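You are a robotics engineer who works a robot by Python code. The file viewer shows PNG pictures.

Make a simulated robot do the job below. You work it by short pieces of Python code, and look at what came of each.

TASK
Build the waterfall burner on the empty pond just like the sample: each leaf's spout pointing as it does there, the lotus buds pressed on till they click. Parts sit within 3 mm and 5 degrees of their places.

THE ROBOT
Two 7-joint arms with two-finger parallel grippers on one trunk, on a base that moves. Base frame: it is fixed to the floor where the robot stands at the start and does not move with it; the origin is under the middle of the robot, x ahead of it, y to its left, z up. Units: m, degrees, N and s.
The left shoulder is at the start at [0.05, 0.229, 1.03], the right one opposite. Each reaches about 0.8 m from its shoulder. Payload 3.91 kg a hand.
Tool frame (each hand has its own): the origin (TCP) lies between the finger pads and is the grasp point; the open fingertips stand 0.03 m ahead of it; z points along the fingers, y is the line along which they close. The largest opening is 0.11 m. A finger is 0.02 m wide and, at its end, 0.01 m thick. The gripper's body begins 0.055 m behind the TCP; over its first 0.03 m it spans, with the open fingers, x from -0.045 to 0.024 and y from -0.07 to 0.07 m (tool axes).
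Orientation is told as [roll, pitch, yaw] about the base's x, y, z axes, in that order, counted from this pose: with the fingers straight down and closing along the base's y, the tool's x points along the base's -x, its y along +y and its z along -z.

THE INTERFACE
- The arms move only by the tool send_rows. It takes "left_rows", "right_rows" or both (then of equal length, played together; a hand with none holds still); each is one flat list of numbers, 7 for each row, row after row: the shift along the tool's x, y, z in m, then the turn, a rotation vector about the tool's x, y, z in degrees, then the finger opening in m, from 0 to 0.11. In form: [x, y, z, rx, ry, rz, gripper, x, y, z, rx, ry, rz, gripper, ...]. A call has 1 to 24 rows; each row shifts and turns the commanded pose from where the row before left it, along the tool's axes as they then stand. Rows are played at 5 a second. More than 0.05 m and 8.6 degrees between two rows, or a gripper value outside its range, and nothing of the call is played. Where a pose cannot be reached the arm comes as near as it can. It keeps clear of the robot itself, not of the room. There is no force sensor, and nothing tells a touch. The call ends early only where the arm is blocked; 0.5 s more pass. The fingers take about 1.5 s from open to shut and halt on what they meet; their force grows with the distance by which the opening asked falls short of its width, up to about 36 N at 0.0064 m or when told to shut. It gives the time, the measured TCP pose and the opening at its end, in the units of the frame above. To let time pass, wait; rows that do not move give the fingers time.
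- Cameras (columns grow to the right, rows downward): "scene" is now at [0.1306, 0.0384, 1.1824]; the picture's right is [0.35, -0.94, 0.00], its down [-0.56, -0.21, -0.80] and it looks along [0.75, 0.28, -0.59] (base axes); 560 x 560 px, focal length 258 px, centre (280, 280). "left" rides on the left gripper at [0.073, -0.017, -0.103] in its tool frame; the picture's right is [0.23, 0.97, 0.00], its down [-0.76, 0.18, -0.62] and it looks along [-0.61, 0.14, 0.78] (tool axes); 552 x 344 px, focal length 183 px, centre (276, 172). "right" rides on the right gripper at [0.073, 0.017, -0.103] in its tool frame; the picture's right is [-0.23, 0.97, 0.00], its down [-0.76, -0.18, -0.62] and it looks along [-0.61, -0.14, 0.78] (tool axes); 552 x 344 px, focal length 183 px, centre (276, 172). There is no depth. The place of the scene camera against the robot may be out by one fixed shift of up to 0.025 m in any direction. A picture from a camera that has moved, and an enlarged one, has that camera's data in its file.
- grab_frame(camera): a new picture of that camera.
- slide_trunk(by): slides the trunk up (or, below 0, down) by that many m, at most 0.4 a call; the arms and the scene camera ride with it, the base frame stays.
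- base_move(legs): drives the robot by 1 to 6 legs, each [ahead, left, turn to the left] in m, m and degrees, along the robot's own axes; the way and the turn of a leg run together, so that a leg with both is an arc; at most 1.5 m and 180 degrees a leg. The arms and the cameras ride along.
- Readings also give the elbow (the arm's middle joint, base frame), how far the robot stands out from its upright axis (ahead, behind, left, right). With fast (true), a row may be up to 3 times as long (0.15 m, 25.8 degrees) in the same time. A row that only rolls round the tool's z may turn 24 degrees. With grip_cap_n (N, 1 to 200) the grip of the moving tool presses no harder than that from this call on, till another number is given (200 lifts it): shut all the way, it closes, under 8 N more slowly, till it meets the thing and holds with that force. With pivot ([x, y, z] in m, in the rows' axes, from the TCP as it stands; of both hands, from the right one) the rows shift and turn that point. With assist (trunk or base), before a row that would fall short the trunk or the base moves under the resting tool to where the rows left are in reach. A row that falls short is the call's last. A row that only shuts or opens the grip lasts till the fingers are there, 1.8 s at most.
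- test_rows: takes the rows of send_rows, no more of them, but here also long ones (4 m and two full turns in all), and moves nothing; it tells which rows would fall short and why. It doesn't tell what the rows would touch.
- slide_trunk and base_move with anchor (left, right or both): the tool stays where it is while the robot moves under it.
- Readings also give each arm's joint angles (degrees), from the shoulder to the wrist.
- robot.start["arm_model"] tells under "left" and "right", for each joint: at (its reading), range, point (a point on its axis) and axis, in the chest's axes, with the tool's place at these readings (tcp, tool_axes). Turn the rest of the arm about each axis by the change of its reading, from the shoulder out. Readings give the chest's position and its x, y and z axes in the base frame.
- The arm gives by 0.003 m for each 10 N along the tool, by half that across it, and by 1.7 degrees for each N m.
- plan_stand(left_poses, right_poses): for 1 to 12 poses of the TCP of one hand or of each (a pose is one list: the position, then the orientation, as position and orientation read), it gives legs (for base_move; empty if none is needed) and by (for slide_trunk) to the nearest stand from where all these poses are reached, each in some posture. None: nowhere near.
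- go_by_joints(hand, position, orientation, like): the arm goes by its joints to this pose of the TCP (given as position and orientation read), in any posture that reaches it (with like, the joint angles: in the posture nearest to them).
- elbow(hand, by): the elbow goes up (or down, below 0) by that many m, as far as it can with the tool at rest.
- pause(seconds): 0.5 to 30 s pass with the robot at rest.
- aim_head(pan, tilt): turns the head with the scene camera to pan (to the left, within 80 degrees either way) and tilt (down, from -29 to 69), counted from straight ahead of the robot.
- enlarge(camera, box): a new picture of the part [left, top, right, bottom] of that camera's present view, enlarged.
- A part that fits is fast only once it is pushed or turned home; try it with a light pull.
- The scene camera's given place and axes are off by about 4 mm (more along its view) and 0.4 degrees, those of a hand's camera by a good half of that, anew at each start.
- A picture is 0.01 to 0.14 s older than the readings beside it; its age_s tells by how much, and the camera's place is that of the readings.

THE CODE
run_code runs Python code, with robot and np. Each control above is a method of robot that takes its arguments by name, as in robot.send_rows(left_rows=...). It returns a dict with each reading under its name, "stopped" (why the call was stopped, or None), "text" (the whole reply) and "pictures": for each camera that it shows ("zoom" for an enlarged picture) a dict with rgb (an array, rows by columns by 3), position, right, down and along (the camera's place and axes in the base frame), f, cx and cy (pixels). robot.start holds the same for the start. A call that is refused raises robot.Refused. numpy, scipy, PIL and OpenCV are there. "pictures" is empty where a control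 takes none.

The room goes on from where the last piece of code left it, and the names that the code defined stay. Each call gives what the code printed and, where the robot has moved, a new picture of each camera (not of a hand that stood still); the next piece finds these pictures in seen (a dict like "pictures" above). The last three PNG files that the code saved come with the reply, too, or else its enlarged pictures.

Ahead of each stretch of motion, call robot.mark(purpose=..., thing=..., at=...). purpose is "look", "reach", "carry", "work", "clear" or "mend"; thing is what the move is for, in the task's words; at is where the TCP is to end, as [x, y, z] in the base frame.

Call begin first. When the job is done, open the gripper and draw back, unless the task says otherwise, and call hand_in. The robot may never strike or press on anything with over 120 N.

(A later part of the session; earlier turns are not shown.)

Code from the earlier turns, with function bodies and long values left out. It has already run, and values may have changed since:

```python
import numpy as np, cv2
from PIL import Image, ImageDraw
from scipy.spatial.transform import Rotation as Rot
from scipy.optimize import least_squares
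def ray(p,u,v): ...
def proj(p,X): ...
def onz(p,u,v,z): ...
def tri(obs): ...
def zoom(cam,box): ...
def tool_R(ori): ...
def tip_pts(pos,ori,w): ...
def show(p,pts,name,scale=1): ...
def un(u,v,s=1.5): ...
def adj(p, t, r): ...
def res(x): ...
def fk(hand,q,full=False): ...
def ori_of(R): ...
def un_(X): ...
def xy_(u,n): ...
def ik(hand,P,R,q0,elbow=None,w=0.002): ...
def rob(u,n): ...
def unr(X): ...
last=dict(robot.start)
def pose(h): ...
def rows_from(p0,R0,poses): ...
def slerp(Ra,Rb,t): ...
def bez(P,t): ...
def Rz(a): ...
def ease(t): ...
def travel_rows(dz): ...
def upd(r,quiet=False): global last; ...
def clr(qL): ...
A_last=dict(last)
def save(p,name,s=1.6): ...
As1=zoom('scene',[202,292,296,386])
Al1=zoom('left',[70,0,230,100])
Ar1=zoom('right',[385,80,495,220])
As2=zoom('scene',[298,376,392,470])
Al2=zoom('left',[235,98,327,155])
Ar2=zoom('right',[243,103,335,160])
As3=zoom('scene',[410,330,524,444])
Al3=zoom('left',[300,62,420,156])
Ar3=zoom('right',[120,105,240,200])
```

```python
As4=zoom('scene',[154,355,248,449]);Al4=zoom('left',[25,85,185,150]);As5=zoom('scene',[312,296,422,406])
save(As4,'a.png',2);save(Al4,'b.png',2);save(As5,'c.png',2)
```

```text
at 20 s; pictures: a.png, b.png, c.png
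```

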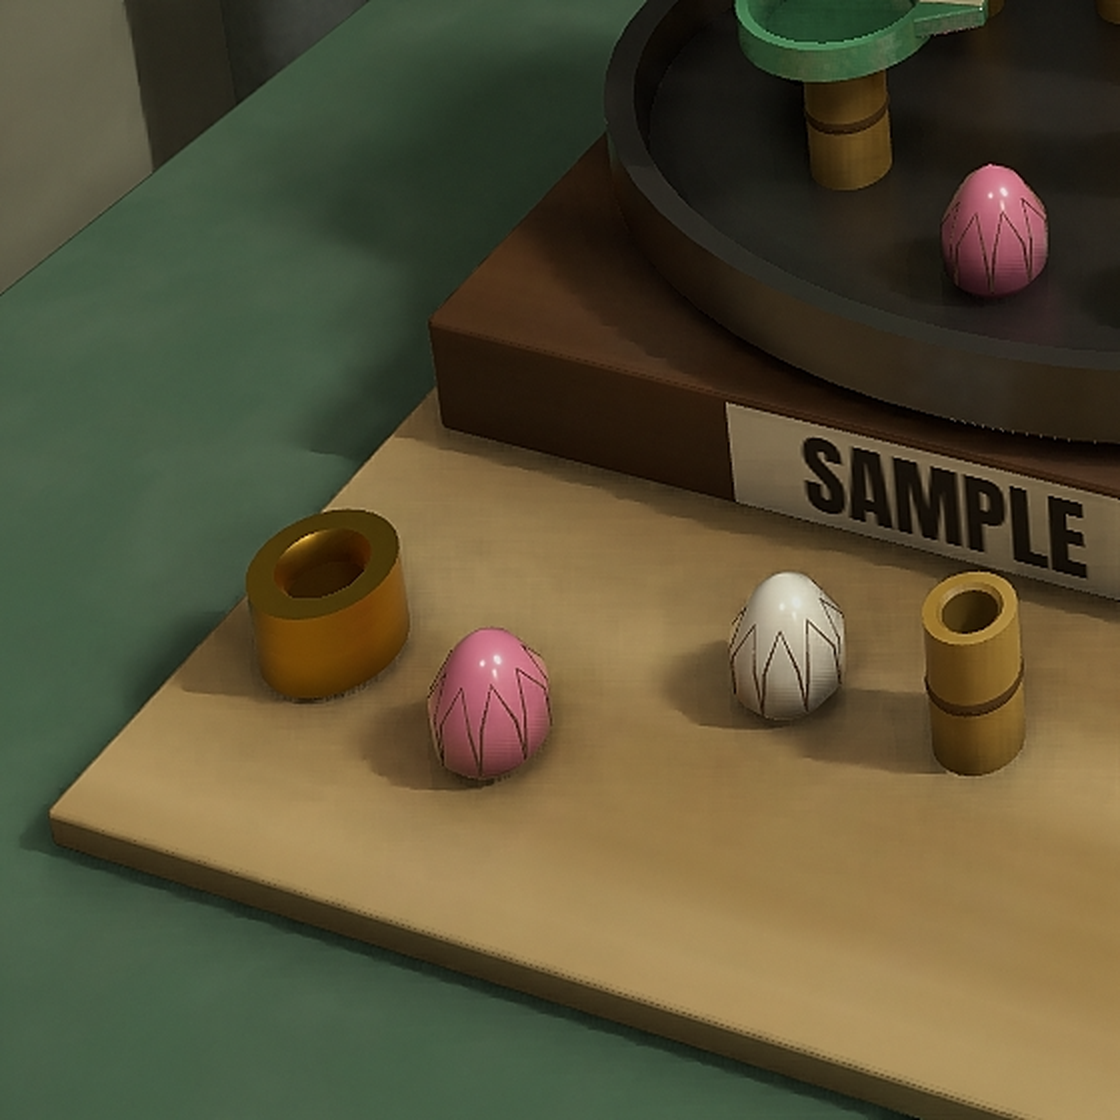

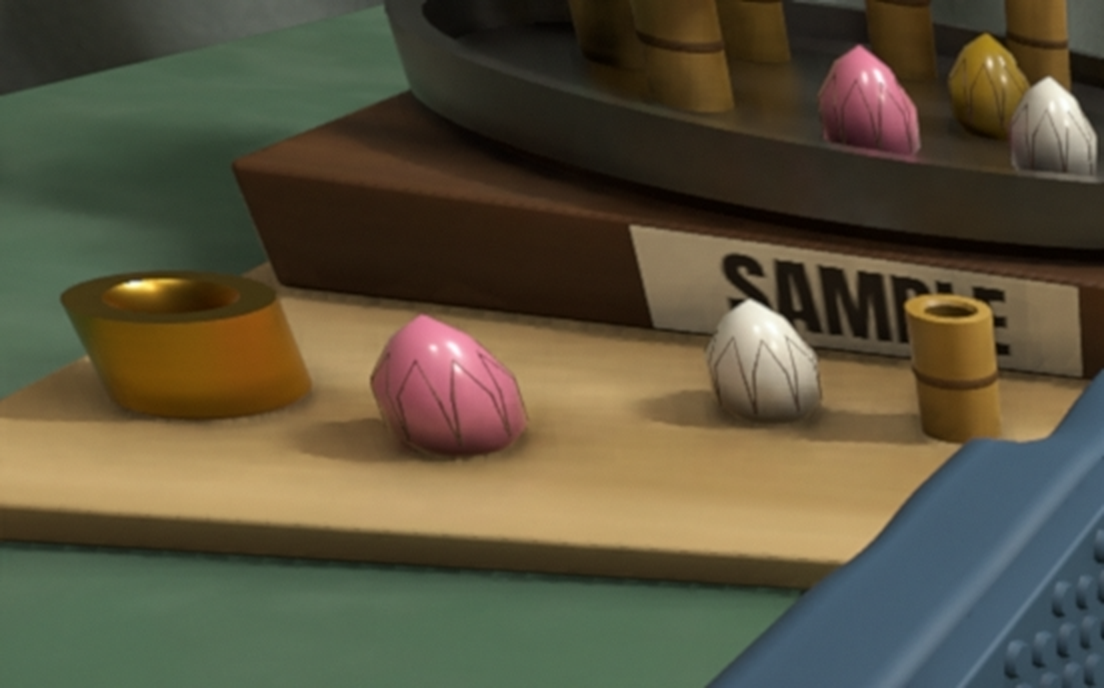

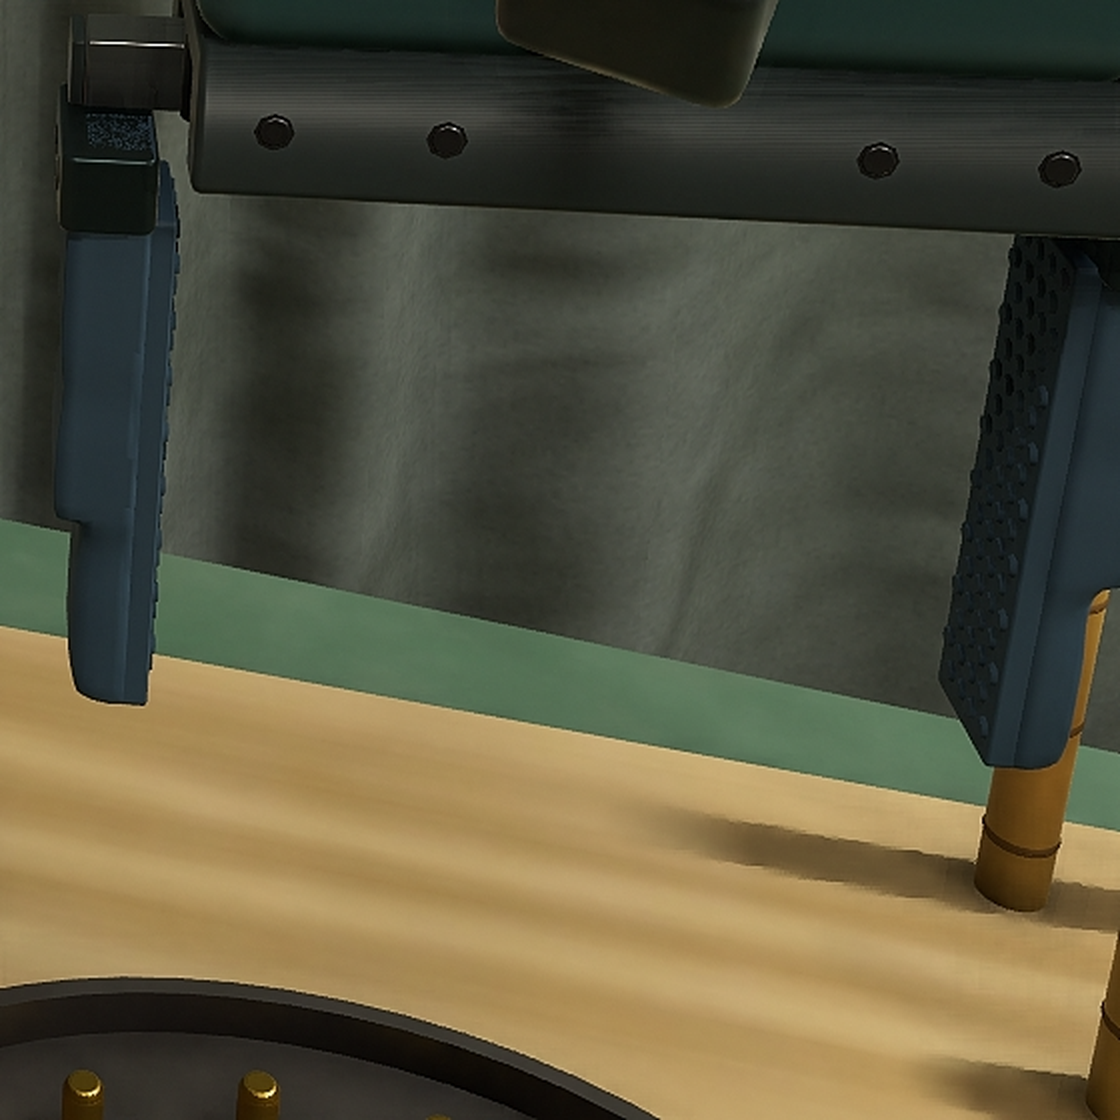

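```python
OBS=[]  # (cam, picture, name or fixed point, u, v, sigma)
def ob(cam,p,d,s=2,sig=0.7):
    for k,(u,v) in d.items():OBS.append((cam,p,k,u/s,v/s,sig))
ob('scene',As2,dict(p1=(223,579),p2=(116,413),p3=(265,312),p4=(470,313),p5=(683,365),p6=(892,471),p7=(992,661),pa=(484,805),pb=(761,853),pc=(635,623)))
ob('left',Al2,dict(p1=(370,327),p2=(196,241),p3=(283,193),p4=(453,200),p5=(633,229),p6=(815,278),p7=(951,357),pa=(651,459),pb=(860,471),pc=(684,369)))
ob('right',Ar2,dict(p1=(855,293),p2=(981,444),p3=(842,601),p4=(641,659),p5=(438,661),p6=(242,605),p7=(142,436),pa=(580,155),pb=(327,192),pc=(457,391)))
ob('scene',As3,dict(B=(370,78),C=(593,325),D=(923,232),E=(161,566),F=(768,609),peg=(407,756)))
ob('left',Al3,dict(A=(257,133),B=(407,63),C=(455,229),D=(594,166),E=(312,328),F=(553,326),peg=(387,438),cone=(833,566)))
ob('right',Ar3,dict(cone=(187,250),E=(839,635)))
ob('scene',As4,dict(cup=(323,565),G=(970,609),plFL=(429,323),labTL=(726,402),labBL=(735,500)))
ob('left',Al4,dict(cup=(170,296),G=(949,308),plFL=(233,164),labTL=(630,226),labBL=(653,327)))
ob('right',Ar1,dict(cup=(724,131),G=(387,200),plFL=(694,270),labTL=(522,273),labBL=(489,249)))
OBS=[o for o in OBS if o[2]!='A']
FIX=[] # (cam, picture, toolpos, toolR, width, side, x, u, v)
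def fob(cam,p,st_,d,s=2):
    for (sd,x),(u,v) in d.items():FIX.append((cam,p,np.array(st_['right_position']),tool_R(st_['right_orientation']),st_['right_gripper_width'],sd,x,u/s,v/s))
fob('scene',As5,A_last,{(1,1):(146,704),(-1,1):(986,767),(-1,-1):(940,675)})
fob('right',Ar3,A_last,{(-1,1):(769,333),(-1,-1):(837,461)})
fob('right',Ar1,A_last,{(1,1):(95,207),(1,-1):(97,325)})
def adjc(p,c):
    M=np.stack([p['right'],p['down'],p['along']],1);U,_,Vt=np.linalg.svd(M);M=U@Vt
    q=dict(p);M2=M@Rot.from_rotvec(c[3:6]).as_matrix()
    q['right'],q['down'],q['along']=M2.T;q['position']=np.array(p['position'])+M@c[:3]
    return q
CAL={'scene':np.zeros(6),'left':np.zeros(6),'right':np.zeros(6)}
PT={}
def bundle(verbose=True):
    names=sorted({o[2] for o in OBS});cams=['scene','left','right']
    for k in names:
        if k not in PT:PT[k]=tri([(adjc(o[1],CAL[o[0]]),o[3],o[4]) for o in OBS if o[2]==k])[0]
    x0=np.r_[np.concatenate([CAL[c] for c in cams]),0.0095,0.0,0.03,np.concatenate([PT[k] for k in names])]
    def f(x):
        C={c:x[6*i:6*i+6] for i,c in enumerate(cams)};fx,fy,fz=x[18:21];P=dict(zip(names,x[21:].reshape(-1,3)));cache={};o=[]
        def A(c,p):
            if id(p) not in cache:cache[id(p)]=adjc(p,C[c])
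            return cache[id(p)]
        for c,p,k,u,v,sg in OBS:o+=list((proj(A(c,p),P[k])-[u,v])/sg)
        for c,p,tp,tR,w,sd,xx,u,v in FIX:o+=list((proj(A(c,p),tp+tR@[xx*fx,sd*(w/2+fy),fz])-[u,v])/1.5)
        o+=list(C['scene'][:3]/0.02)+list(C['scene'][3:]/np.radians(0.4))
        for c in('left','right'):o+=list(C[c][:3]/0.0025)+list(C[c][3:]/np.radians(0.25))
        o+=[(fx-0.0095)/0.001,fy/0.001,(fz-0.03)/0.0005]
        for grp in(['p%d'%i for i in range(1,8)],['pa','pb','pc']):
            zs=np.array([P[k][2] for k in grp]);o+=list((zs-zs.mean())/0.0002)
        return np.array(o)
    s=least_squares(f,x0,x_scale=0.001,loss='soft_l1')
    for i,c in enumerate(cams):CAL[c]=s.x[6*i:6*i+6]
    PT.update(dict(zip(names,s.x[21:].reshape(-1,3))))
    if verbose:
        for c in cams:print(c,CAL[c][:3]*1000,np.degrees(CAL[c][3:]))
        print('finger',s.x[18:21],'rms',np.sqrt(np.mean(s.fun**2)))
        r_=s.fun[:2*(len(OBS)+len(FIX))].reshape(-1,2)
        for o,e in zip(OBS+FIX,r_):
            if np.abs(e).max()>2:print('  big',o[0],o[2],e)
    return s
s=bundle()
for k,v in PT.items():print(k,v,un_(v))
print(s.fun[2*len(OBS):2*(len(OBS)+len(FIX))])
```

```text
scene [-15.3534  15.7586  17.3789] [-0.2936  0.1649  0.1557]
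left [1.0496 0.5167 2.0078] [ 0.1428 -0.0963 -0.126 ]
right [-0.3214 -3.1577 -1.5951] [ 0.0547  0.0049 -0.076 ]
finger [0.0098 0.0009 0.0299] rms 0.4624654036324197
  big right labBL [-2.7372 -0.4511]
  big right [0.5131 0.4281 1.098 ] [-0.7312 -2.7313]
B [0.897  0.3834 0.9589] [0.2093 0.5028]
C [0.923  0.3289 0.8984] [0.1489 0.5063]
D [0.9479 0.2741 0.9388] [0.0888 0.5088]
E [0.8099 0.3926 0.858 ] [0.2505 0.4255]
F [0.861  0.2833 0.8781] [0.13   0.4317]
G [0.4746 0.6995 0.8383] [0.6611 0.2303]
cone [0.7453 0.1751 0.8399] [0.0733 0.2838]
cup [0.3997 0.8129 0.8275] [0.7942 0.2036]
labBL [0.4771 0.7866 0.8077] [0.7408 0.2655]
labTL [0.477  0.7859 0.8339] [0.7402 0.265 ]
p1 [0.562  0.535  0.8359] [0.4757 0.2494]
p2 [0.5787 0.5716 0.8359] [0.5033 0.2787]
p3 [0.6186 0.5653 0.836 ] [0.4825 0.3132]
p4 [0.6459 0.5356 0.8359] [0.4447 0.3274]
p5 [0.6623 0.4987 0.8359] [0.4044 0.3287]
p6 [0.6654 0.4584 0.8359] [0.3658 0.3164]
p7 [0.6383 0.4284 0.836 ] [0.3483 0.28  ]
pa [0.5613 0.4813 0.8277] [0.4263 0.2286]
pb [0.5847 0.4435 0.8277] [0.3824 0.236 ]
pc [0.6107 0.4801 0.8277] [0.4065 0.2739]
peg [0.8362 0.3383 0.8168] [0.1903 0.4295]
plFL [0.4457 0.8524 0.8356] [0.8135 0.2611]
[-0.0232  0.1964  0.1313 -0.6671 -0.8262  0.4987 -0.5193 -0.1084  0.1792  0.7538  0.2195  0.1815 -0.7312 -2.7313]
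at 20 s; pictures: none, as the robot has not moved
```

```python
def cal(cam,p): return adjc(p,CAL[cam])
FULL={'scene':(560,560),'left':(552,344),'right':(552,344)}
def cur(cam):
    return robot.grab_frame(camera=cam)['pictures'][cam]
def look(cam,X,rad=0.03,base=None):
    # enlarged, calibrated picture around world point X
    base=base or cur(cam);p=cal(cam,base);W,H=FULL[cam]
    X=np.asarray(X,float)
    pts=proj(p,X+rad*np.array([[1,0,0],[-1,0,0],[0,1,0],[0,-1,0],[0,0,1],[0,0,-1]]))
    c=proj(p,X);hw,hh=np.abs(pts-c).max(0)
    k=min(6.0,W/(2*hw),H/(2*hh));w,h=W/k,H/k
    l=np.clip(c[0]-w/2,0,W-w);t=np.clip(c[1]-h/2,0,H-h)
    z=robot.enlarge(camera=cam,box=[int(l),int(t),min(W,int(np.ceil(int(l)+w))),min(H,int(np.ceil(int(t)+h)))])['pictures']['zoom']
    z['cam']=cam
    return z
def sample(p,uv):
    return cv2.remap(p['rgb'],(uv[...,0]-0.5).astype(np.float32),(uv[...,1]-0.5).astype(np.float32),cv2.INTER_CUBIC)
def plane_img(p,X,ex,ey,hw,hh,ppm,step=5,gam=1.0,lab=None,marks=()):
    # p calibrated; ex right, ey up; sizes in mm; ppm px per mm
    a=(np.arange(int(2*hw*ppm))+0.5)/ppm-hw;b=hh-(np.arange(int(2*hh*ppm))+0.5)/ppm
    P=np.asarray(X)+a[None,:,None]*ex*1e-3+b[:,None,None]*ey*1e-3
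    im=sample(p,proj(p,P))
    if gam!=1:im=(255*(im/255.)**gam).astype(np.uint8)
    im=Image.fromarray(im);d=ImageDraw.Draw(im)
    for i in range(-int(hw//step)*step,int(hw)+1,step):
        for j in range(-int(hh//step)*step,int(hh)+1,step):
            u,v=(i+hw)*ppm,(hh-j)*ppm;c=(255,0,0) if i==0 or j==0 else (0,255,255)
            d.rectangle([u-1,v-1,u,v],fill=c)
        d.text(((i+hw)*ppm-4,2*hh*ppm-11),str(i),fill=(255,255,0))
    for j in range(-int(hh//step)*step,int(hh)+1,step):d.text((1,(hh-j)*ppm-5),str(j),fill=(255,255,0))
    nrm=np.cross(ex,ey);o=np.array(p['position'])
    for M in marks:
        M=np.atleast_2d(M);dd=M-o;Q=o+dd*(((np.asarray(X)-o)@nrm)/(dd@nrm))[:,None]-X
        for q in Q:
            u,v=(q@ex*1e3+hw)*ppm,(hh-q@ey*1e3)*ppm;d.rectangle([u-1,v-1,u,v],fill=(255,0,255))
    if lab:d.text((25,2),lab,fill=(255,255,255))
    return im
EZ=np.array([0,0,1.])
def side(z,X,hw=20,hh=20,ppm=12,cam=None,**k):
    p=cal(cam or z['cam'],z);f=np.asarray(X)-p['position'];el=np.degrees(np.arctan2(-f[2],np.linalg.norm(f[:2])));f[2]=0;f/=np.linalg.norm(f)
    k.setdefault('lab','%s az%.0f el%.0f'%(cam or z['cam'],np.degrees(np.arctan2(f[1],f[0])),el))
    return plane_img(p,X,np.cross(f,EZ),EZ,hw,hh,ppm,**k)
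def top(z,X,hw=30,hh=30,ppm=9,cam=None,**k):
    p=cal(cam or z['cam'],z)
    k.setdefault('lab','%s top: right=-y up=+x'%(cam or z['cam']))
    return plane_img(p,X,np.array([0,-1.,0]),np.array([1.,0,0]),hw,hh,ppm,**k)
def tile(ims,name,cols=None):
    cols=cols or len(ims);w=max(i.width for i in ims);h=max(i.height for i in ims);rows=-(-len(ims)//cols)
    o=Image.new('RGB',(cols*(w+4),rows*(h+4)),(255,255,255))
    for n,i in enumerate(ims):o.paste(i,((n%cols)*(w+4),(n//cols)*(h+4)))
    o.save(name)
ZB=0.808
Wt=tri([(cal('left',Al4),748/2,299/2),(cal('scene',As4),790/2,580/2)])[0];Pk=tri([(cal('left',Al4),423/2,315/2),(cal('scene',As4),491/2,634/2)])[0];print(Wt,Pk)
bl=cur('left');bs=cur('scene')
ims=[]
for X in([Wt[0],Wt[1],ZB+0.01],[*PT['G'][:2],ZB+0.015],[*PT['cup'][:2],ZB+0.01],[*PT['p1'][:2],0.83],[*PT['pa'][:2],0.82],[*PT['cone'][:2],ZB+0.015]):
    ims.append(side(look('left',X,0.02,bl),X,18,20,11))
tile(ims,'a.png',3)
```

```text
[0.4575 0.7365 0.8337] [0.4105 0.767  0.8336]
at 20 s; pictures: a.png
```

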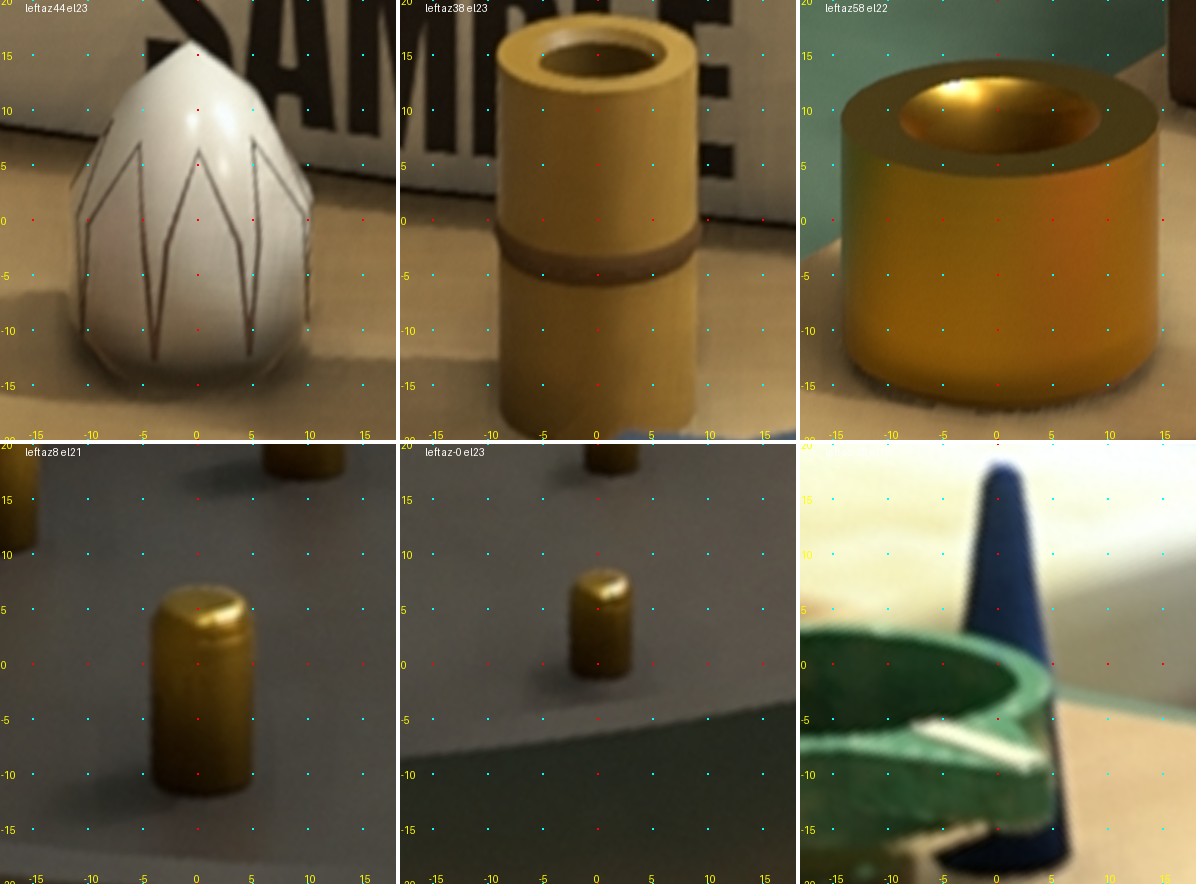

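```python
s1=cal('scene',As1);l1=cal('left',Al1)
# bud tips, spout stripe ends
SP={}
for k,a,b in[('pink',(419,920),(548,510)),('yellow',(598,818),(675,499)),('white',(623,945),(738,541)),
 ('t1',(411,751),(503,406)),('t2',(253,647),(317,277)),('t3',(245,486),(253,158)),('t4',(399,365),(402,101)),('t5',(563,293),(564,56)),('t6',(716,242),(716,11))]:
    SP[k],e=tri([(s1,a[0]/2,a[1]/2),(l1,b[0]/2,b[1]/2)]);print(k,SP[k],e)
ims=[]
for i,k in enumerate(['t1','t2','t3','t4','t5','t6']):
    ims.append(top(As1,SP[k]*[0,0,1]+[0.54,0.8,0],85,85,3.3,cam='scene',step=10))
tile(ims,'a.png',3)
```

```text
pink [0.5278 0.758  0.8787] [0.0004, 0.0004]
yellow [0.5774 0.757  0.8784] [0.0003, 0.0003]
white [0.5521 0.7206 0.8784] [0.0005, 0.0005]
t1 [0.5494 0.7858 0.8963] [0.0003, 0.0003]
t2 [0.5317 0.8173 0.9173] [0.0005, 0.0005]
t3 [0.5529 0.8488 0.9366] [0.0001, 0.0001]
t4 [0.5912 0.8386 0.9564] [0.0004, 0.0004]
t5 [0.616  0.8076 0.9767] [0.0002, 0.0002]
t6 [0.6303 0.7705 0.9968] [0.0001, 0.0001]
at 20 s; pictures: a.png
```

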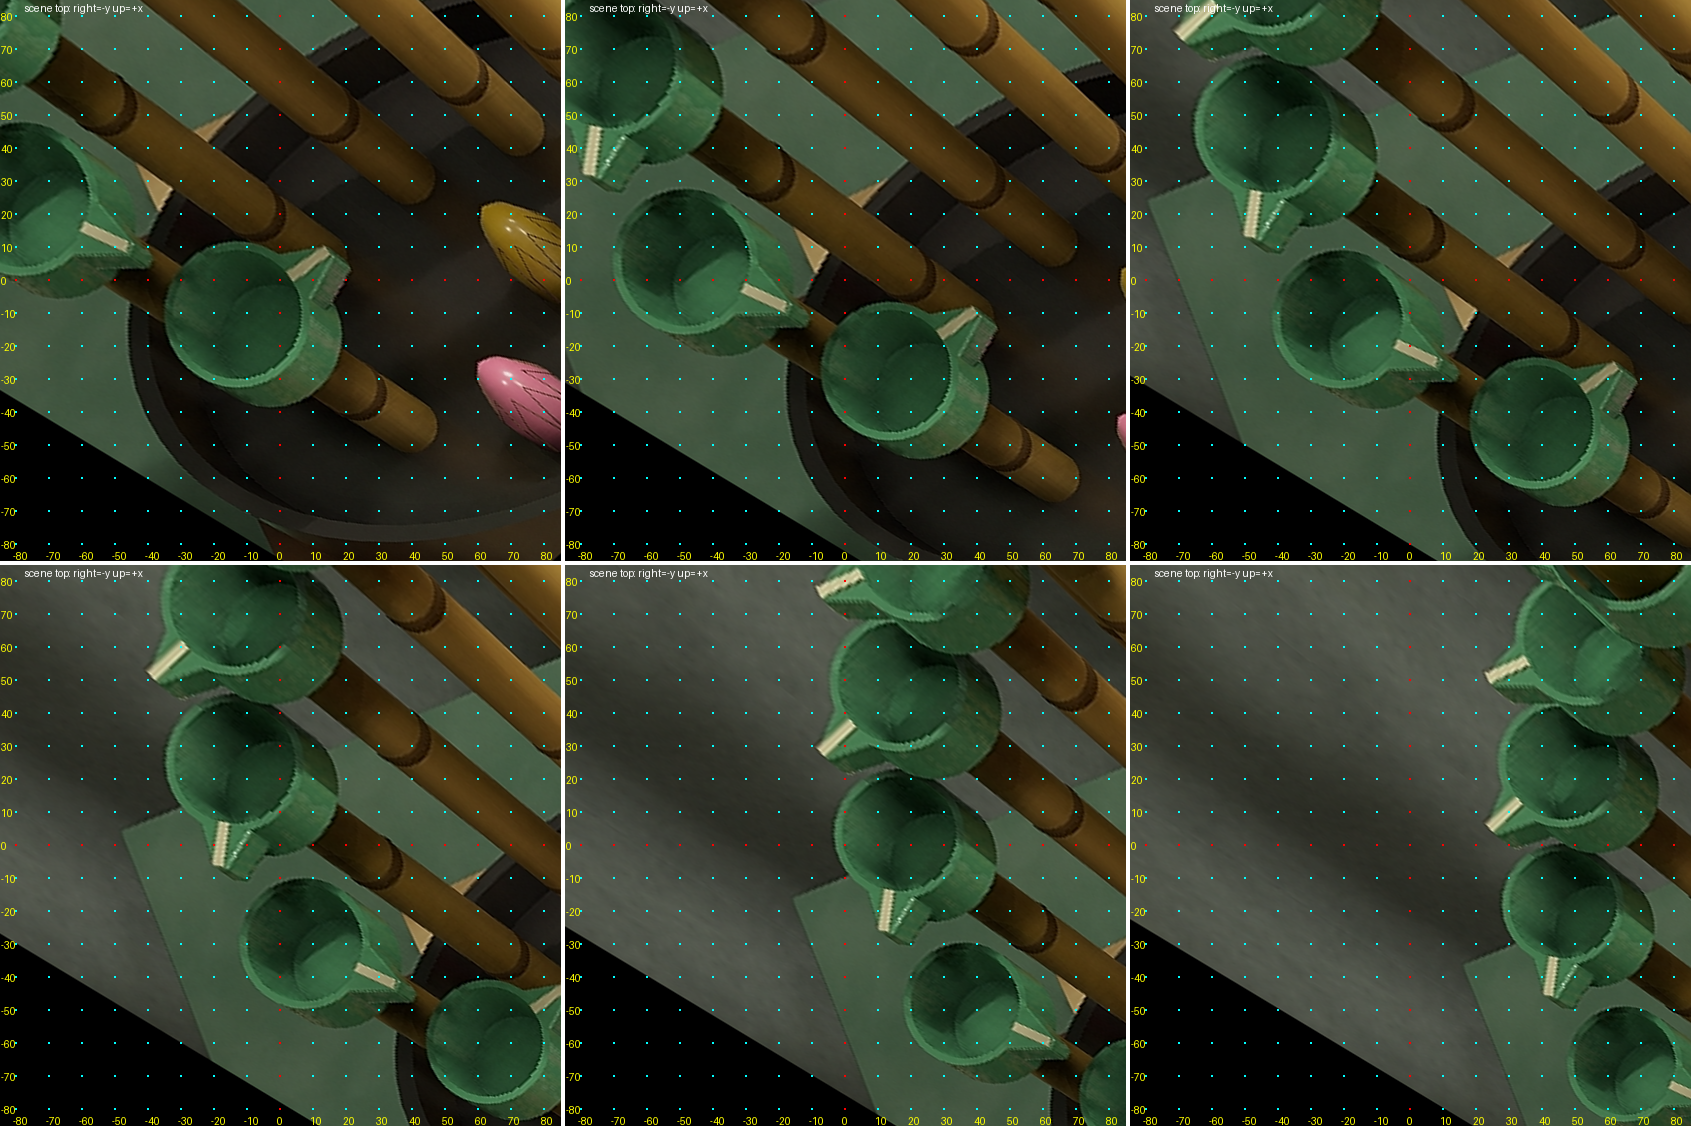

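```python
from scipy.ndimage import map_coordinates,gaussian_filter
def gimg(p,sig=0.8):
    key='g%.1f'%sig
    if key not in p: p[key]=gaussian_filter(np.sqrt(p['rgb'].astype(float)+4),(sig,sig,0))
    return p[key]
def edges(p,uv,nrm,rng,sig=0.8):
    # strongest colour edge along the normals; returns offset, strength
    G=gimg(p,sig);s=np.arange(-rng,rng+0.01,0.25)
    Q=uv[:,None,:]+s[None,:,None]*nrm[:,None,:]-0.5
    V=np.stack([map_coordinates(G[...,c],[Q[...,1],Q[...,0]],order=1,mode='nearest') for c in range(3)],-1)
    g=np.linalg.norm(V[:,4:]-V[:,:-4],axis=-1);ss=s[2:-2]
    gw=g*np.exp(-0.5*(ss/(0.9*rng))**2)
    i=gw.argmax(1);i=np.clip(i,2,len(ss)-3);r=np.arange(len(uv))
    a,b,c=g[r,i-2],g[r,i],g[r,i+2];den=a-2*b+c
    off=ss[i]+np.where(den<-1e-6,np.clip(0.5*(a-c)/np.minimum(den,-1e-6),-1,1)*0.5,0)
    H,W=G.shape[:2];ok=(uv[:,0]>3)&(uv[:,0]<W-3)&(uv[:,1]>3)&(uv[:,1]<H-3)
    return off,b*ok
def circ(C,R,ax=None,a0=0,a1=360,n=48):
    t=np.radians(np.linspace(a0,a1,n,endpoint=(a1-a0<360)))
    P=np.stack([np.cos(t),np.sin(t),0*t],1);T=np.stack([-np.sin(t),np.cos(t),0*t],1)
    if ax is not None:P=P@ax.T;T=T@ax.T
    return np.asarray(C)+R*P,T
def azim(p,X):
    f=np.asarray(p['position'])-X;return np.degrees(np.arctan2(f[1],f[0]))   # direction from X to the camera
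def sil(p,A,B,Ra,Rb=None,n=12,sides=(1,-1)):
    Rb=Ra if Rb is None else Rb;A=np.asarray(A);B=np.asarray(B);ax=(B-A)/np.linalg.norm(B-A)
    f=np.asarray(p['position'])-(A+B)/2;f-=ax*(f@ax);D=np.linalg.norm(f);f/=D;s_=np.cross(ax,f)
    t=np.linspace(0,1,n)[:,None];R=Ra+(Rb-Ra)*t;k=(Ra+Rb)/2/D
    P=np.concatenate([A+(B-A)*t+R*(sd*s_*np.sqrt(1-k*k)+f*k) for sd in sides])
    return P,np.tile(ax,(len(P),1))
def efit(views,model,x0,prior=None,rngs=(2.0,1.0,0.6),thr=0.25,ret=False):
    # views: calibrated pictures; model(x,p)-> list of (points,tangents); rngs in mm
    x=np.array(x0,float)
    def cat(x,p):
        m=model(x,p);return np.concatenate([a for a,b in m]),np.concatenate([b for a,b in m])
    for rg in rngs:
        data=[]
        for p in views:
            P,T=cat(x,p);uv=proj(p,P);t=proj(p,P+T*1e-4)-uv;t/=np.linalg.norm(t,axis=1)[:,None]+1e-12
            nrm=np.stack([-t[:,1],t[:,0]],1);ppm=p['f']/((P.mean(0)-p['position'])@p['along'])*1e-3
            off,stv=edges(p,uv,nrm,max(2.0,rg*ppm));w=np.clip(stv/(3*thr),0,1)*(stv>thr)
            data.append((p,uv+off[:,None]*nrm,nrm,w))
        def f(y):
            o=[((proj(p,cat(y,p)[0])-e)*nrm).sum(1)*w for p,e,nrm,w in data]
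            if prior is not None:o.append(np.asarray(prior(y),float))
            return np.concatenate(o)
        s=least_squares(f,x,loss='cauchy',f_scale=0.6,x_scale='jac');x=s.x
    inl=[]
    for p,e,nrm,w in data:
        r_=((proj(p,cat(x,p)[0])-e)*nrm).sum(1);inl.append(round(float(np.mean((np.abs(r_)<0.8)&(w>0))),2))
    return x,inl
def mpts(model,x,p):return [a for a,b in model(x,p)]
def rigid2(A,B):
    A=np.array(A)[:,:2];B=np.array(B)[:,:2];a=A-A.mean(0);b=B-B.mean(0)
    ang=np.arctan2((a[:,0]*b[:,1]-a[:,1]*b[:,0]).sum(),(a*b).sum());R=np.array([[np.cos(ang),-np.sin(ang)],[np.sin(ang),np.cos(ang)]])
    t=B.mean(0)-R@A.mean(0);return np.degrees(ang),R,t,(A@R.T+t-B)
ang,R2,t2,e=rigid2([PT['pa'],PT['pb'],PT['pc']],[SP['pink'],SP['white'],SP['yellow']]);print(ang,e*1e3)
SC={i:np.r_[R2@PT['p%d'%i][:2]+t2,0.8966+0.02*(i-1)] for i in range(1,8)}
def leafmodel(x,p):
    C=x[:3];a=azim(p,C)
    return [circ(C,x[3],n=60),circ(C,x[4],n=60)]
ims=[]
for i in(1,2,3,4,5,7):
    z=cal('scene',look('scene',SC[i],0.03,bs))
    x,inl=efit([z],leafmodel,np.r_[SC[i],0.021,0.019],prior=lambda y:[(y[2]-SC[i][2])*1e6],rngs=(2.5,1.2,0.6));print(i,x,inl,(x[:2]-SC[i][:2])*1e3)
    ims.append(plane_img(z,x[:3],np.array([0,-1.,0]),np.array([1.,0,0]),36,36,6,step=10,marks=mpts(leafmodel,x,z)))
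tile(ims,'a.png',3)
```

```text
0.695963008891878 [[ 0.1788 -0.0564]
 [-0.2155 -0.2065]
 [ 0.0367  0.263 ]]
1 [0.5289 0.8141 0.8966 0.0209 0.0208] [0.67] [0.8401 2.4605]
2 [0.5452 0.8502 0.9166 0.0208 0.0208] [0.62] [0.8246 1.8514]
3 [0.5852 0.8445 0.9366 0.0206 0.0206] [0.59] [0.9577 1.9761]
4 [0.6138 0.8137 0.9566 0.0196 0.0196] [0.87] [1.8076 0.5515]
5 [0.6282 0.7783 0.9766 0.0201 0.0201] [0.57] [-0.5705  1.7741]
7 [0.6064 0.7071 1.0166 0.0195 0.0195] [0.77] [0.7525 1.1344]
at 20 s; pictures: a.png
```

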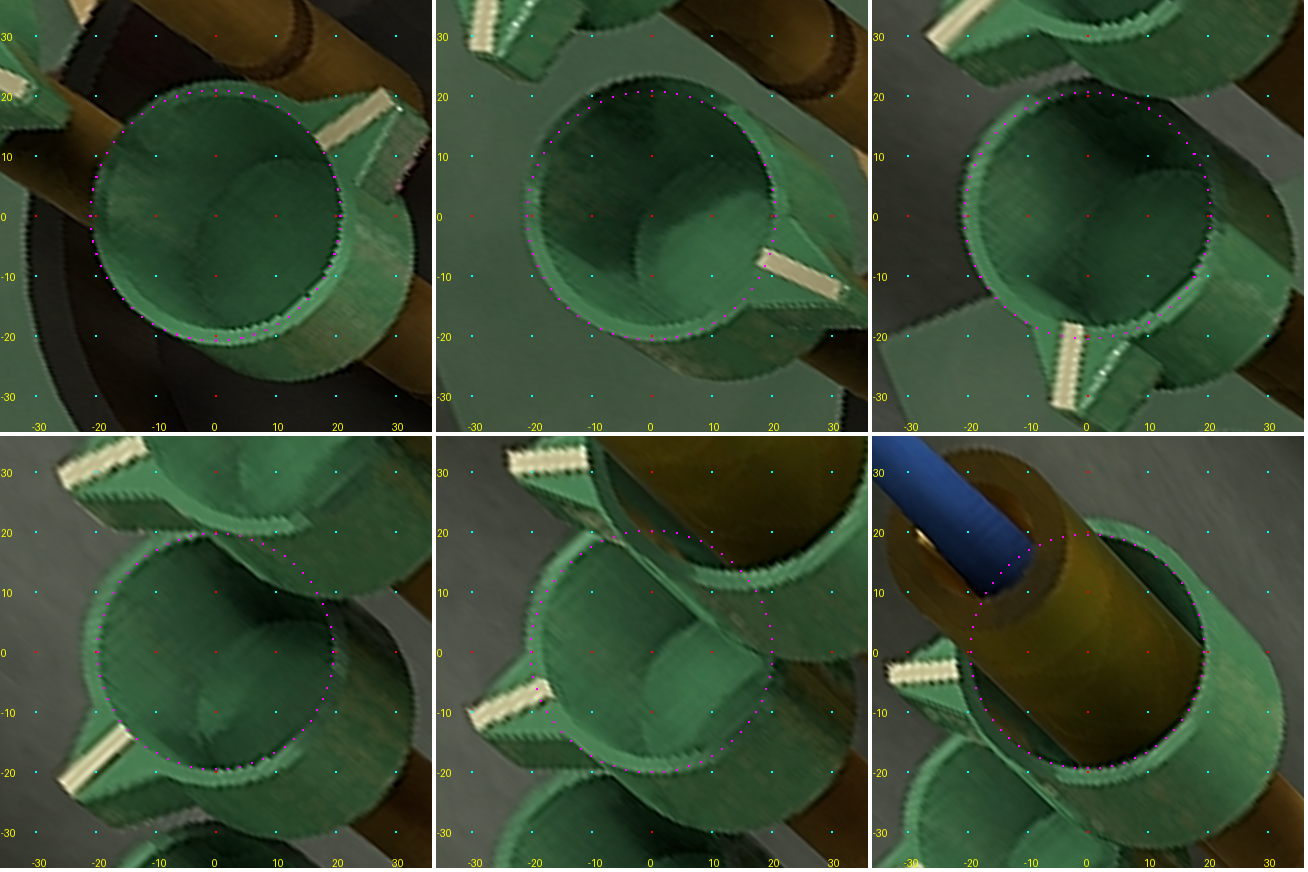

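```python
br=cur('right')
r3=cal('right',Ar3)
L0={'F1':(782,175),'F2':(562,180),'F3':(342,187),'B1':(848,400),'B2':(645,398),'B3':(452,408),'B4':(258,413)}
T0={'F1':(754,66),'F2':(490,80),'F3':(328,86),'B1':(851,317),'B2':(615,320),'B3':(381,331),'B4':(238,336)}
s3=cal('scene',As3)
print(tri([(r3,851/2,317/2),(s3,124/2,1018/2)]))
def stripe(C,a,r0=20,r1=31.5,w=1.5,n=8,dz=0.0003):
    e=np.array([np.cos(np.radians(a)),np.sin(np.radians(a)),0]);s_=np.cross(EZ,e)
    r=np.linspace(r0,r1,n)[:,None]*1e-3
    P=np.concatenate([C+r*e+sd*w*1e-3*s_+dz*EZ for sd in(1,-1)]);return P,np.tile(e,(2*n,1))
def leafm(x,p,Ro=0.022,Ri=0.0195):
    C=np.array(x[:3]);a=x[3]
    return [circ(C,Ro,a0=a+25,a1=a+335,n=50),circ(C,Ri,a0=a+12,a1=a+348,n=50),stripe(C,a,n=12)]
LV={};ims=[]
for k in L0:
    C=onz(r3,L0[k][0]/2,L0[k][1]/2,0.842);T=onz(r3,T0[k][0]/2,T0[k][1]/2,0.842);a=np.degrees(np.arctan2(*(T-C)[1::-1]))
    vr=cal('right',look('right',C,0.03,br));vs=cal('scene',look('scene',C,0.03,bs))
    x,inl=efit([vr,vs],lambda x,p:leafm(x,p,x[4],x[5]),np.r_[C,a,0.022,0.0195],prior=lambda y:[(y[4]-0.022)*2e4,(y[5]-0.0195)*2e4],rngs=(1.3,1.0,0.8,0.6))
    print(k,x,inl);LV[k]=x[:4]
    if k in('F1','F2','B3'):
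        for v in(vr,vs):ims.append(plane_img(v,x[:3],np.array([0,-1.,0]),np.array([1.,0,0]),36,36,6,step=10,marks=mpts(leafm,x,v)))
tile(ims,'a.png',3)
```

```text
(array([0.6944, 0.3652, 0.8323]), [0.0001, 0.0001])
F1 [   0.6506    0.3368    0.8386 -154.1759    0.0219    0.0192] [0.98, 0.31]
F2 [   0.6785    0.2774    0.8387 -138.0612    0.022     0.0192] [0.93, 0.39]
F3 [   0.7069    0.2172    0.836  -169.8193    0.0209    0.0206] [0.65, 0.43]
B1 [   0.7266    0.3715    0.8336 -168.4398    0.0211    0.0205] [0.48, 0.66]
B2 [   0.7526    0.3096    0.8353 -154.6999    0.022     0.0195] [0.38, 1.0]
B3 [   0.7826    0.2508    0.8336 -134.5837    0.0208    0.0208] [0.65, 0.6]
B4 [   0.8086    0.1911    0.8357 -169.3263    0.0208    0.0207] [0.67, 0.7]
at 20 s; pictures: a.png
```

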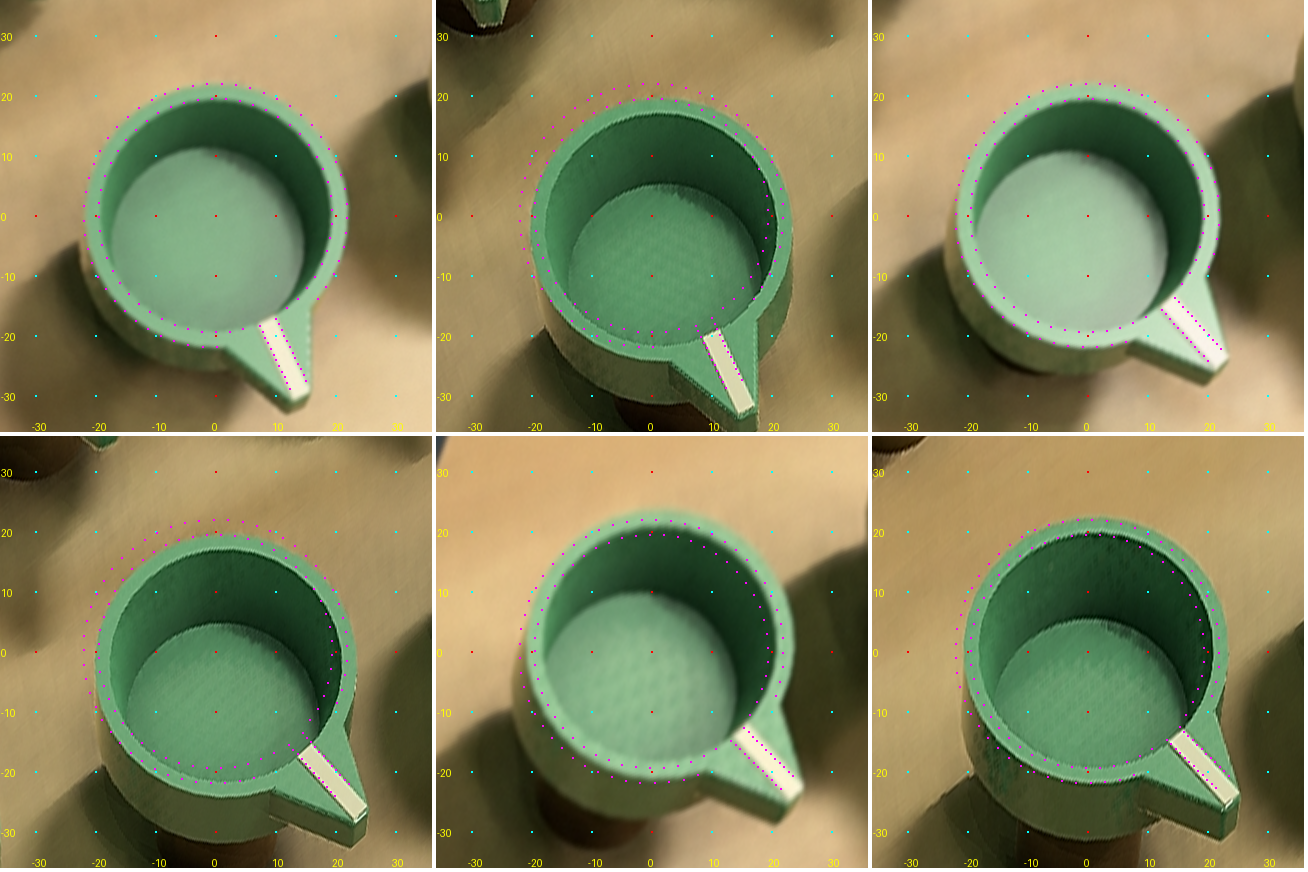

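```python
def score(views,model,x,cap=1.2):
    tot=0
    for p in views:
        m=model(x,p);P=np.concatenate([a for a,b in m]);T=np.concatenate([b for a,b in m])
        uv=proj(p,P);t=proj(p,P+T*1e-4)-uv;t/=np.linalg.norm(t,axis=1)[:,None]+1e-12;n=np.stack([-t[:,1],t[:,0]],1)
        G=gimg(p,1.0)
        if 'g32' not in p:p['g32']=G.astype(np.float32)
        Q=(np.stack([uv+0.8*n,uv-0.8*n])-0.5).astype(np.float32)
        V=cv2.remap(p['g32'],Q[...,0],Q[...,1],cv2.INTER_LINEAR,borderMode=cv2.BORDER_REPLICATE)
        tot+=np.minimum(np.linalg.norm(V[0]-V[1],axis=-1),cap).mean()
    return tot
def coarse(views,model,x0,grids):
    import itertools
    best=(-1,None)
    for dl in itertools.product(*grids.values()):
        x=np.array(x0,float)
        for i,v in zip(grids,dl):x[i]+=v
        s=score(views,model,x)
        if s>best[0]:best=(s,x)
    return best[1]
def G_(r,s):return np.arange(-r,r+1e-9,s)*1e-3
def leafm(x,p,Ro=0.022,Ri=0.0193):
    C=np.array(x[:3]);a=x[3]
    return [circ(C,Ro,a0=a+25,a1=a+335,n=50),circ(C,Ri,a0=a+12,a1=a+348,n=50),stripe(C,a,n=12)]
def fitleaf(views,x0,r=3,fixz=False,ar=8):
    x=coarse(views,leafm,x0,{0:G_(r,0.5),1:G_(r,0.5)})
    x=coarse(views,leafm,x,{3:np.arange(-ar,ar+.1,1.)} if fixz else {2:G_(1,0.5),3:np.arange(-ar,ar+.1,1.)})
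    z0=x[2]
    return efit(views,leafm,x,prior=(lambda y:[(y[2]-z0)*1e6]) if fixz else None,rngs=(0.8,0.7,0.6))
for k in L0:
    C=onz(r3,L0[k][0]/2,L0[k][1]/2,0.8335)
    vr=cal('right',look('right',C,0.03,br));vs=cal('scene',look('scene',C,0.03,bs))
    x,inl=fitleaf([vr,vs],np.r_[C,LV[k][3]]);print(k,x,inl);LV[k]=x
ims=[];SL={}
A0={1:-54,2:-113,3:175,4:131,5:108,7:60}
for i in(1,2,3,4,5):
    z=cal('scene',look('scene',SC[i],0.03,bs))
    x,inl=fitleaf([z],np.r_[SC[i]+[0.001,0.001,0],A0[i]],fixz=True);print(i,x,inl);SL[i]=x
    ims.append(plane_img(z,x[:3],np.array([0,-1.,0]),np.array([1.,0,0]),36,36,6,step=10,marks=mpts(leafm,x,z)))
tile(ims,'a.png',3)
ang,R2,t2,e=rigid2([PT['p%d'%i] for i in SL],[SL[i] for i in SL]);print(ang,e*1e3)
for i in range(2,8):
    dd=PT['p%d'%(i-1)]-PT['p%d'%i];print(i,'to lower pin',np.degrees(np.arctan2(dd[1],dd[0])),np.linalg.norm(dd), 'sample',SL[i][3]-ang if i in SL else None)
```

```text
F1 [   0.6539    0.3357    0.8331 -154.6976] [0.81, 0.77]
F2 [   0.6821    0.2755    0.8331 -137.5845] [0.75, 0.71]
F3 [   0.7104    0.2153    0.8333 -171.4874] [0.87, 0.47]
B1 [   0.7276    0.3701    0.8325 -171.4376] [0.62, 0.78]
B2 [   0.7554    0.3096    0.8331 -154.8215] [0.43, 0.75]
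B3 [   0.7841    0.2493    0.8328 -137.6372] [0.49, 0.73]
B4 [   0.8117    0.1892    0.8335 -171.7553] [0.47, 0.7]
1 [  0.5294   0.8127   0.8966 -55.2054] [0.94]
2 [   0.5464    0.8495    0.9166 -114.52  ] [0.92]
3 [  0.5862   0.8434   0.9366 171.3587] [0.89]
4 [  0.6135   0.8138   0.9566 132.3063] [0.77]
5 [  0.6299   0.7772   0.9766 113.6337] [0.72]
0.30432237878082563 [[ 0.1805  0.1805]
 [-0.2124 -0.0115]
 [-0.159   0.0161]
 [ 0.0423  0.0016]
 [ 0.1486 -0.1869]]
2 to lower pin -114.61422952465183 0.04020923288481044 sample -114.82428973278293
3 to lower pin 171.01957760430219 0.040345448584055116 sample 171.0543567885528
4 to lower pin 132.63880602747352 0.04037896837929573 sample 132.0019690882704
5 to lower pin 113.89531751792825 0.04034361656683268 sample 113.3293380630059
6 to lower pin 94.4327787900539 0.04042066745471737 sample None
7 to lower pin 47.84723212828995 0.04041189259866168 sample None
at 20 s; pictures: a.png
```

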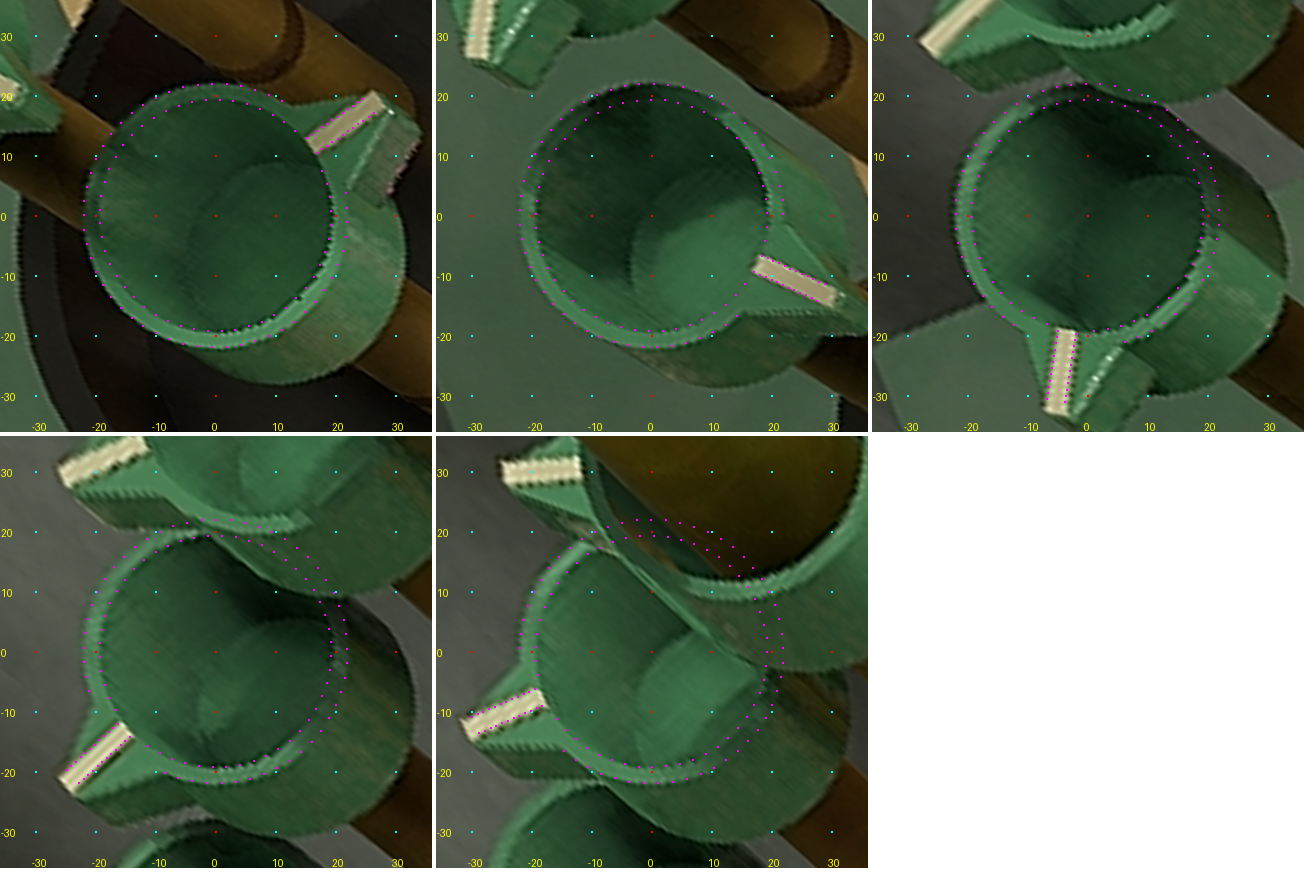

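```python
def revsil(p,C,prof,ax=None,n=48,lo=-90,hi=90):
    # silhouette of a convex body of revolution; prof rows (z,r) in m; C base centre
    C=np.asarray(C,float);a=EZ if ax is None else ax
    v=C+a*prof[:,0].mean()-p['position'];v/=np.linalg.norm(v)
    e1=np.cross(v,a);e1/=np.linalg.norm(e1);e2=np.cross(e1,v)
    t=np.radians(np.linspace(lo,hi,n//2+2)[1:-1]);t=np.r_[t,np.pi-t]
    m=np.cos(t)[:,None]*e1+np.sin(t)[:,None]*e2
    mz=m@a;mh=m-mz[:,None]*a;h=np.linalg.norm(mh,axis=1)
    i=(prof[None,:,1]*h[:,None]+prof[None,:,0]*mz[:,None]).argmax(1)
    return C+prof[i,0][:,None]*a+prof[i,1][:,None]*mh/h[:,None],np.cross(v,m)
BUD=np.array([[0,7.5],[1.5,9.2],[4,10.6],[8,11.0],[12,10.4],[17,8.2],[21.5,5.2],[26,0.3]])*1e-3
def budm(x,p,prof=None):return [revsil(p,x[:3],BUD if prof is None else prof)]
Y0=tri([(cal('scene',As3),1000/2,822/2),(cal('left',Al3),572/2,452/2),(cal('right',Ar3),410/2,611/2)])[0];print(Y0)
BP={}
V={}
for k,X in(('white',Wt),('pink',Pk),('yellow',Y0)):
    C=np.r_[X[:2],ZB];V[k]=[cal(c,look(c,C+[0,0,0.012],0.02,b)) for c,b in(('left',bl),('scene',bs),('right',br))]
    x=coarse(V[k],budm,C,{0:G_(2,0.5),1:G_(2,0.5),2:G_(1,0.5)})
    BP[k],inl=efit(V[k],budm,x,rngs=(1,0.7));print(k,BP[k],inl)
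ims=[]
for k in('white','yellow'):
    for v in V[k]:ims.append(side(v,BP[k]+[0,0,0.012],17,22,9,cam=v['cam'],marks=mpts(budm,BP[k],v)) if False else None)
def facing(p,X,hw=18,hh=18,ppm=11,**k):
    v=np.asarray(X)-p['position'];v/=np.linalg.norm(v);ex=np.cross(v,EZ);ex/=np.linalg.norm(ex)
    k.setdefault('lab','%s az%.0f el%.0f'%(p.get('cam'),np.degrees(np.arctan2(v[1],v[0])),-np.degrees(np.arcsin(v[2]))))
    return plane_img(p,X,ex,np.cross(ex,v),hw,hh,ppm,**k)
tile([facing(v,BP[k]+[0,0,0.012],marks=mpts(budm,BP[k],v)) for k in('white','yellow') for v in V[k]],'a.png',3)
g=look('scene',np.array(last['right_position'])+[0,0,0.09],0.14,bs)
side(g,np.array(last['right_position'])+[0,0,0.09],110,140,3,step=20).save('b.png')
```

```text
[0.9069 0.2326 0.8179]
white [0.4573 0.7369 0.8081] [0.54, 0.56, 0.33]
pink [0.4097 0.7681 0.8077] [0.56, 0.65, 0.58]
yellow [0.9102 0.232  0.8067] [0.65, 0.5, 0.15]
at 20 s; pictures: a.png, b.png
```

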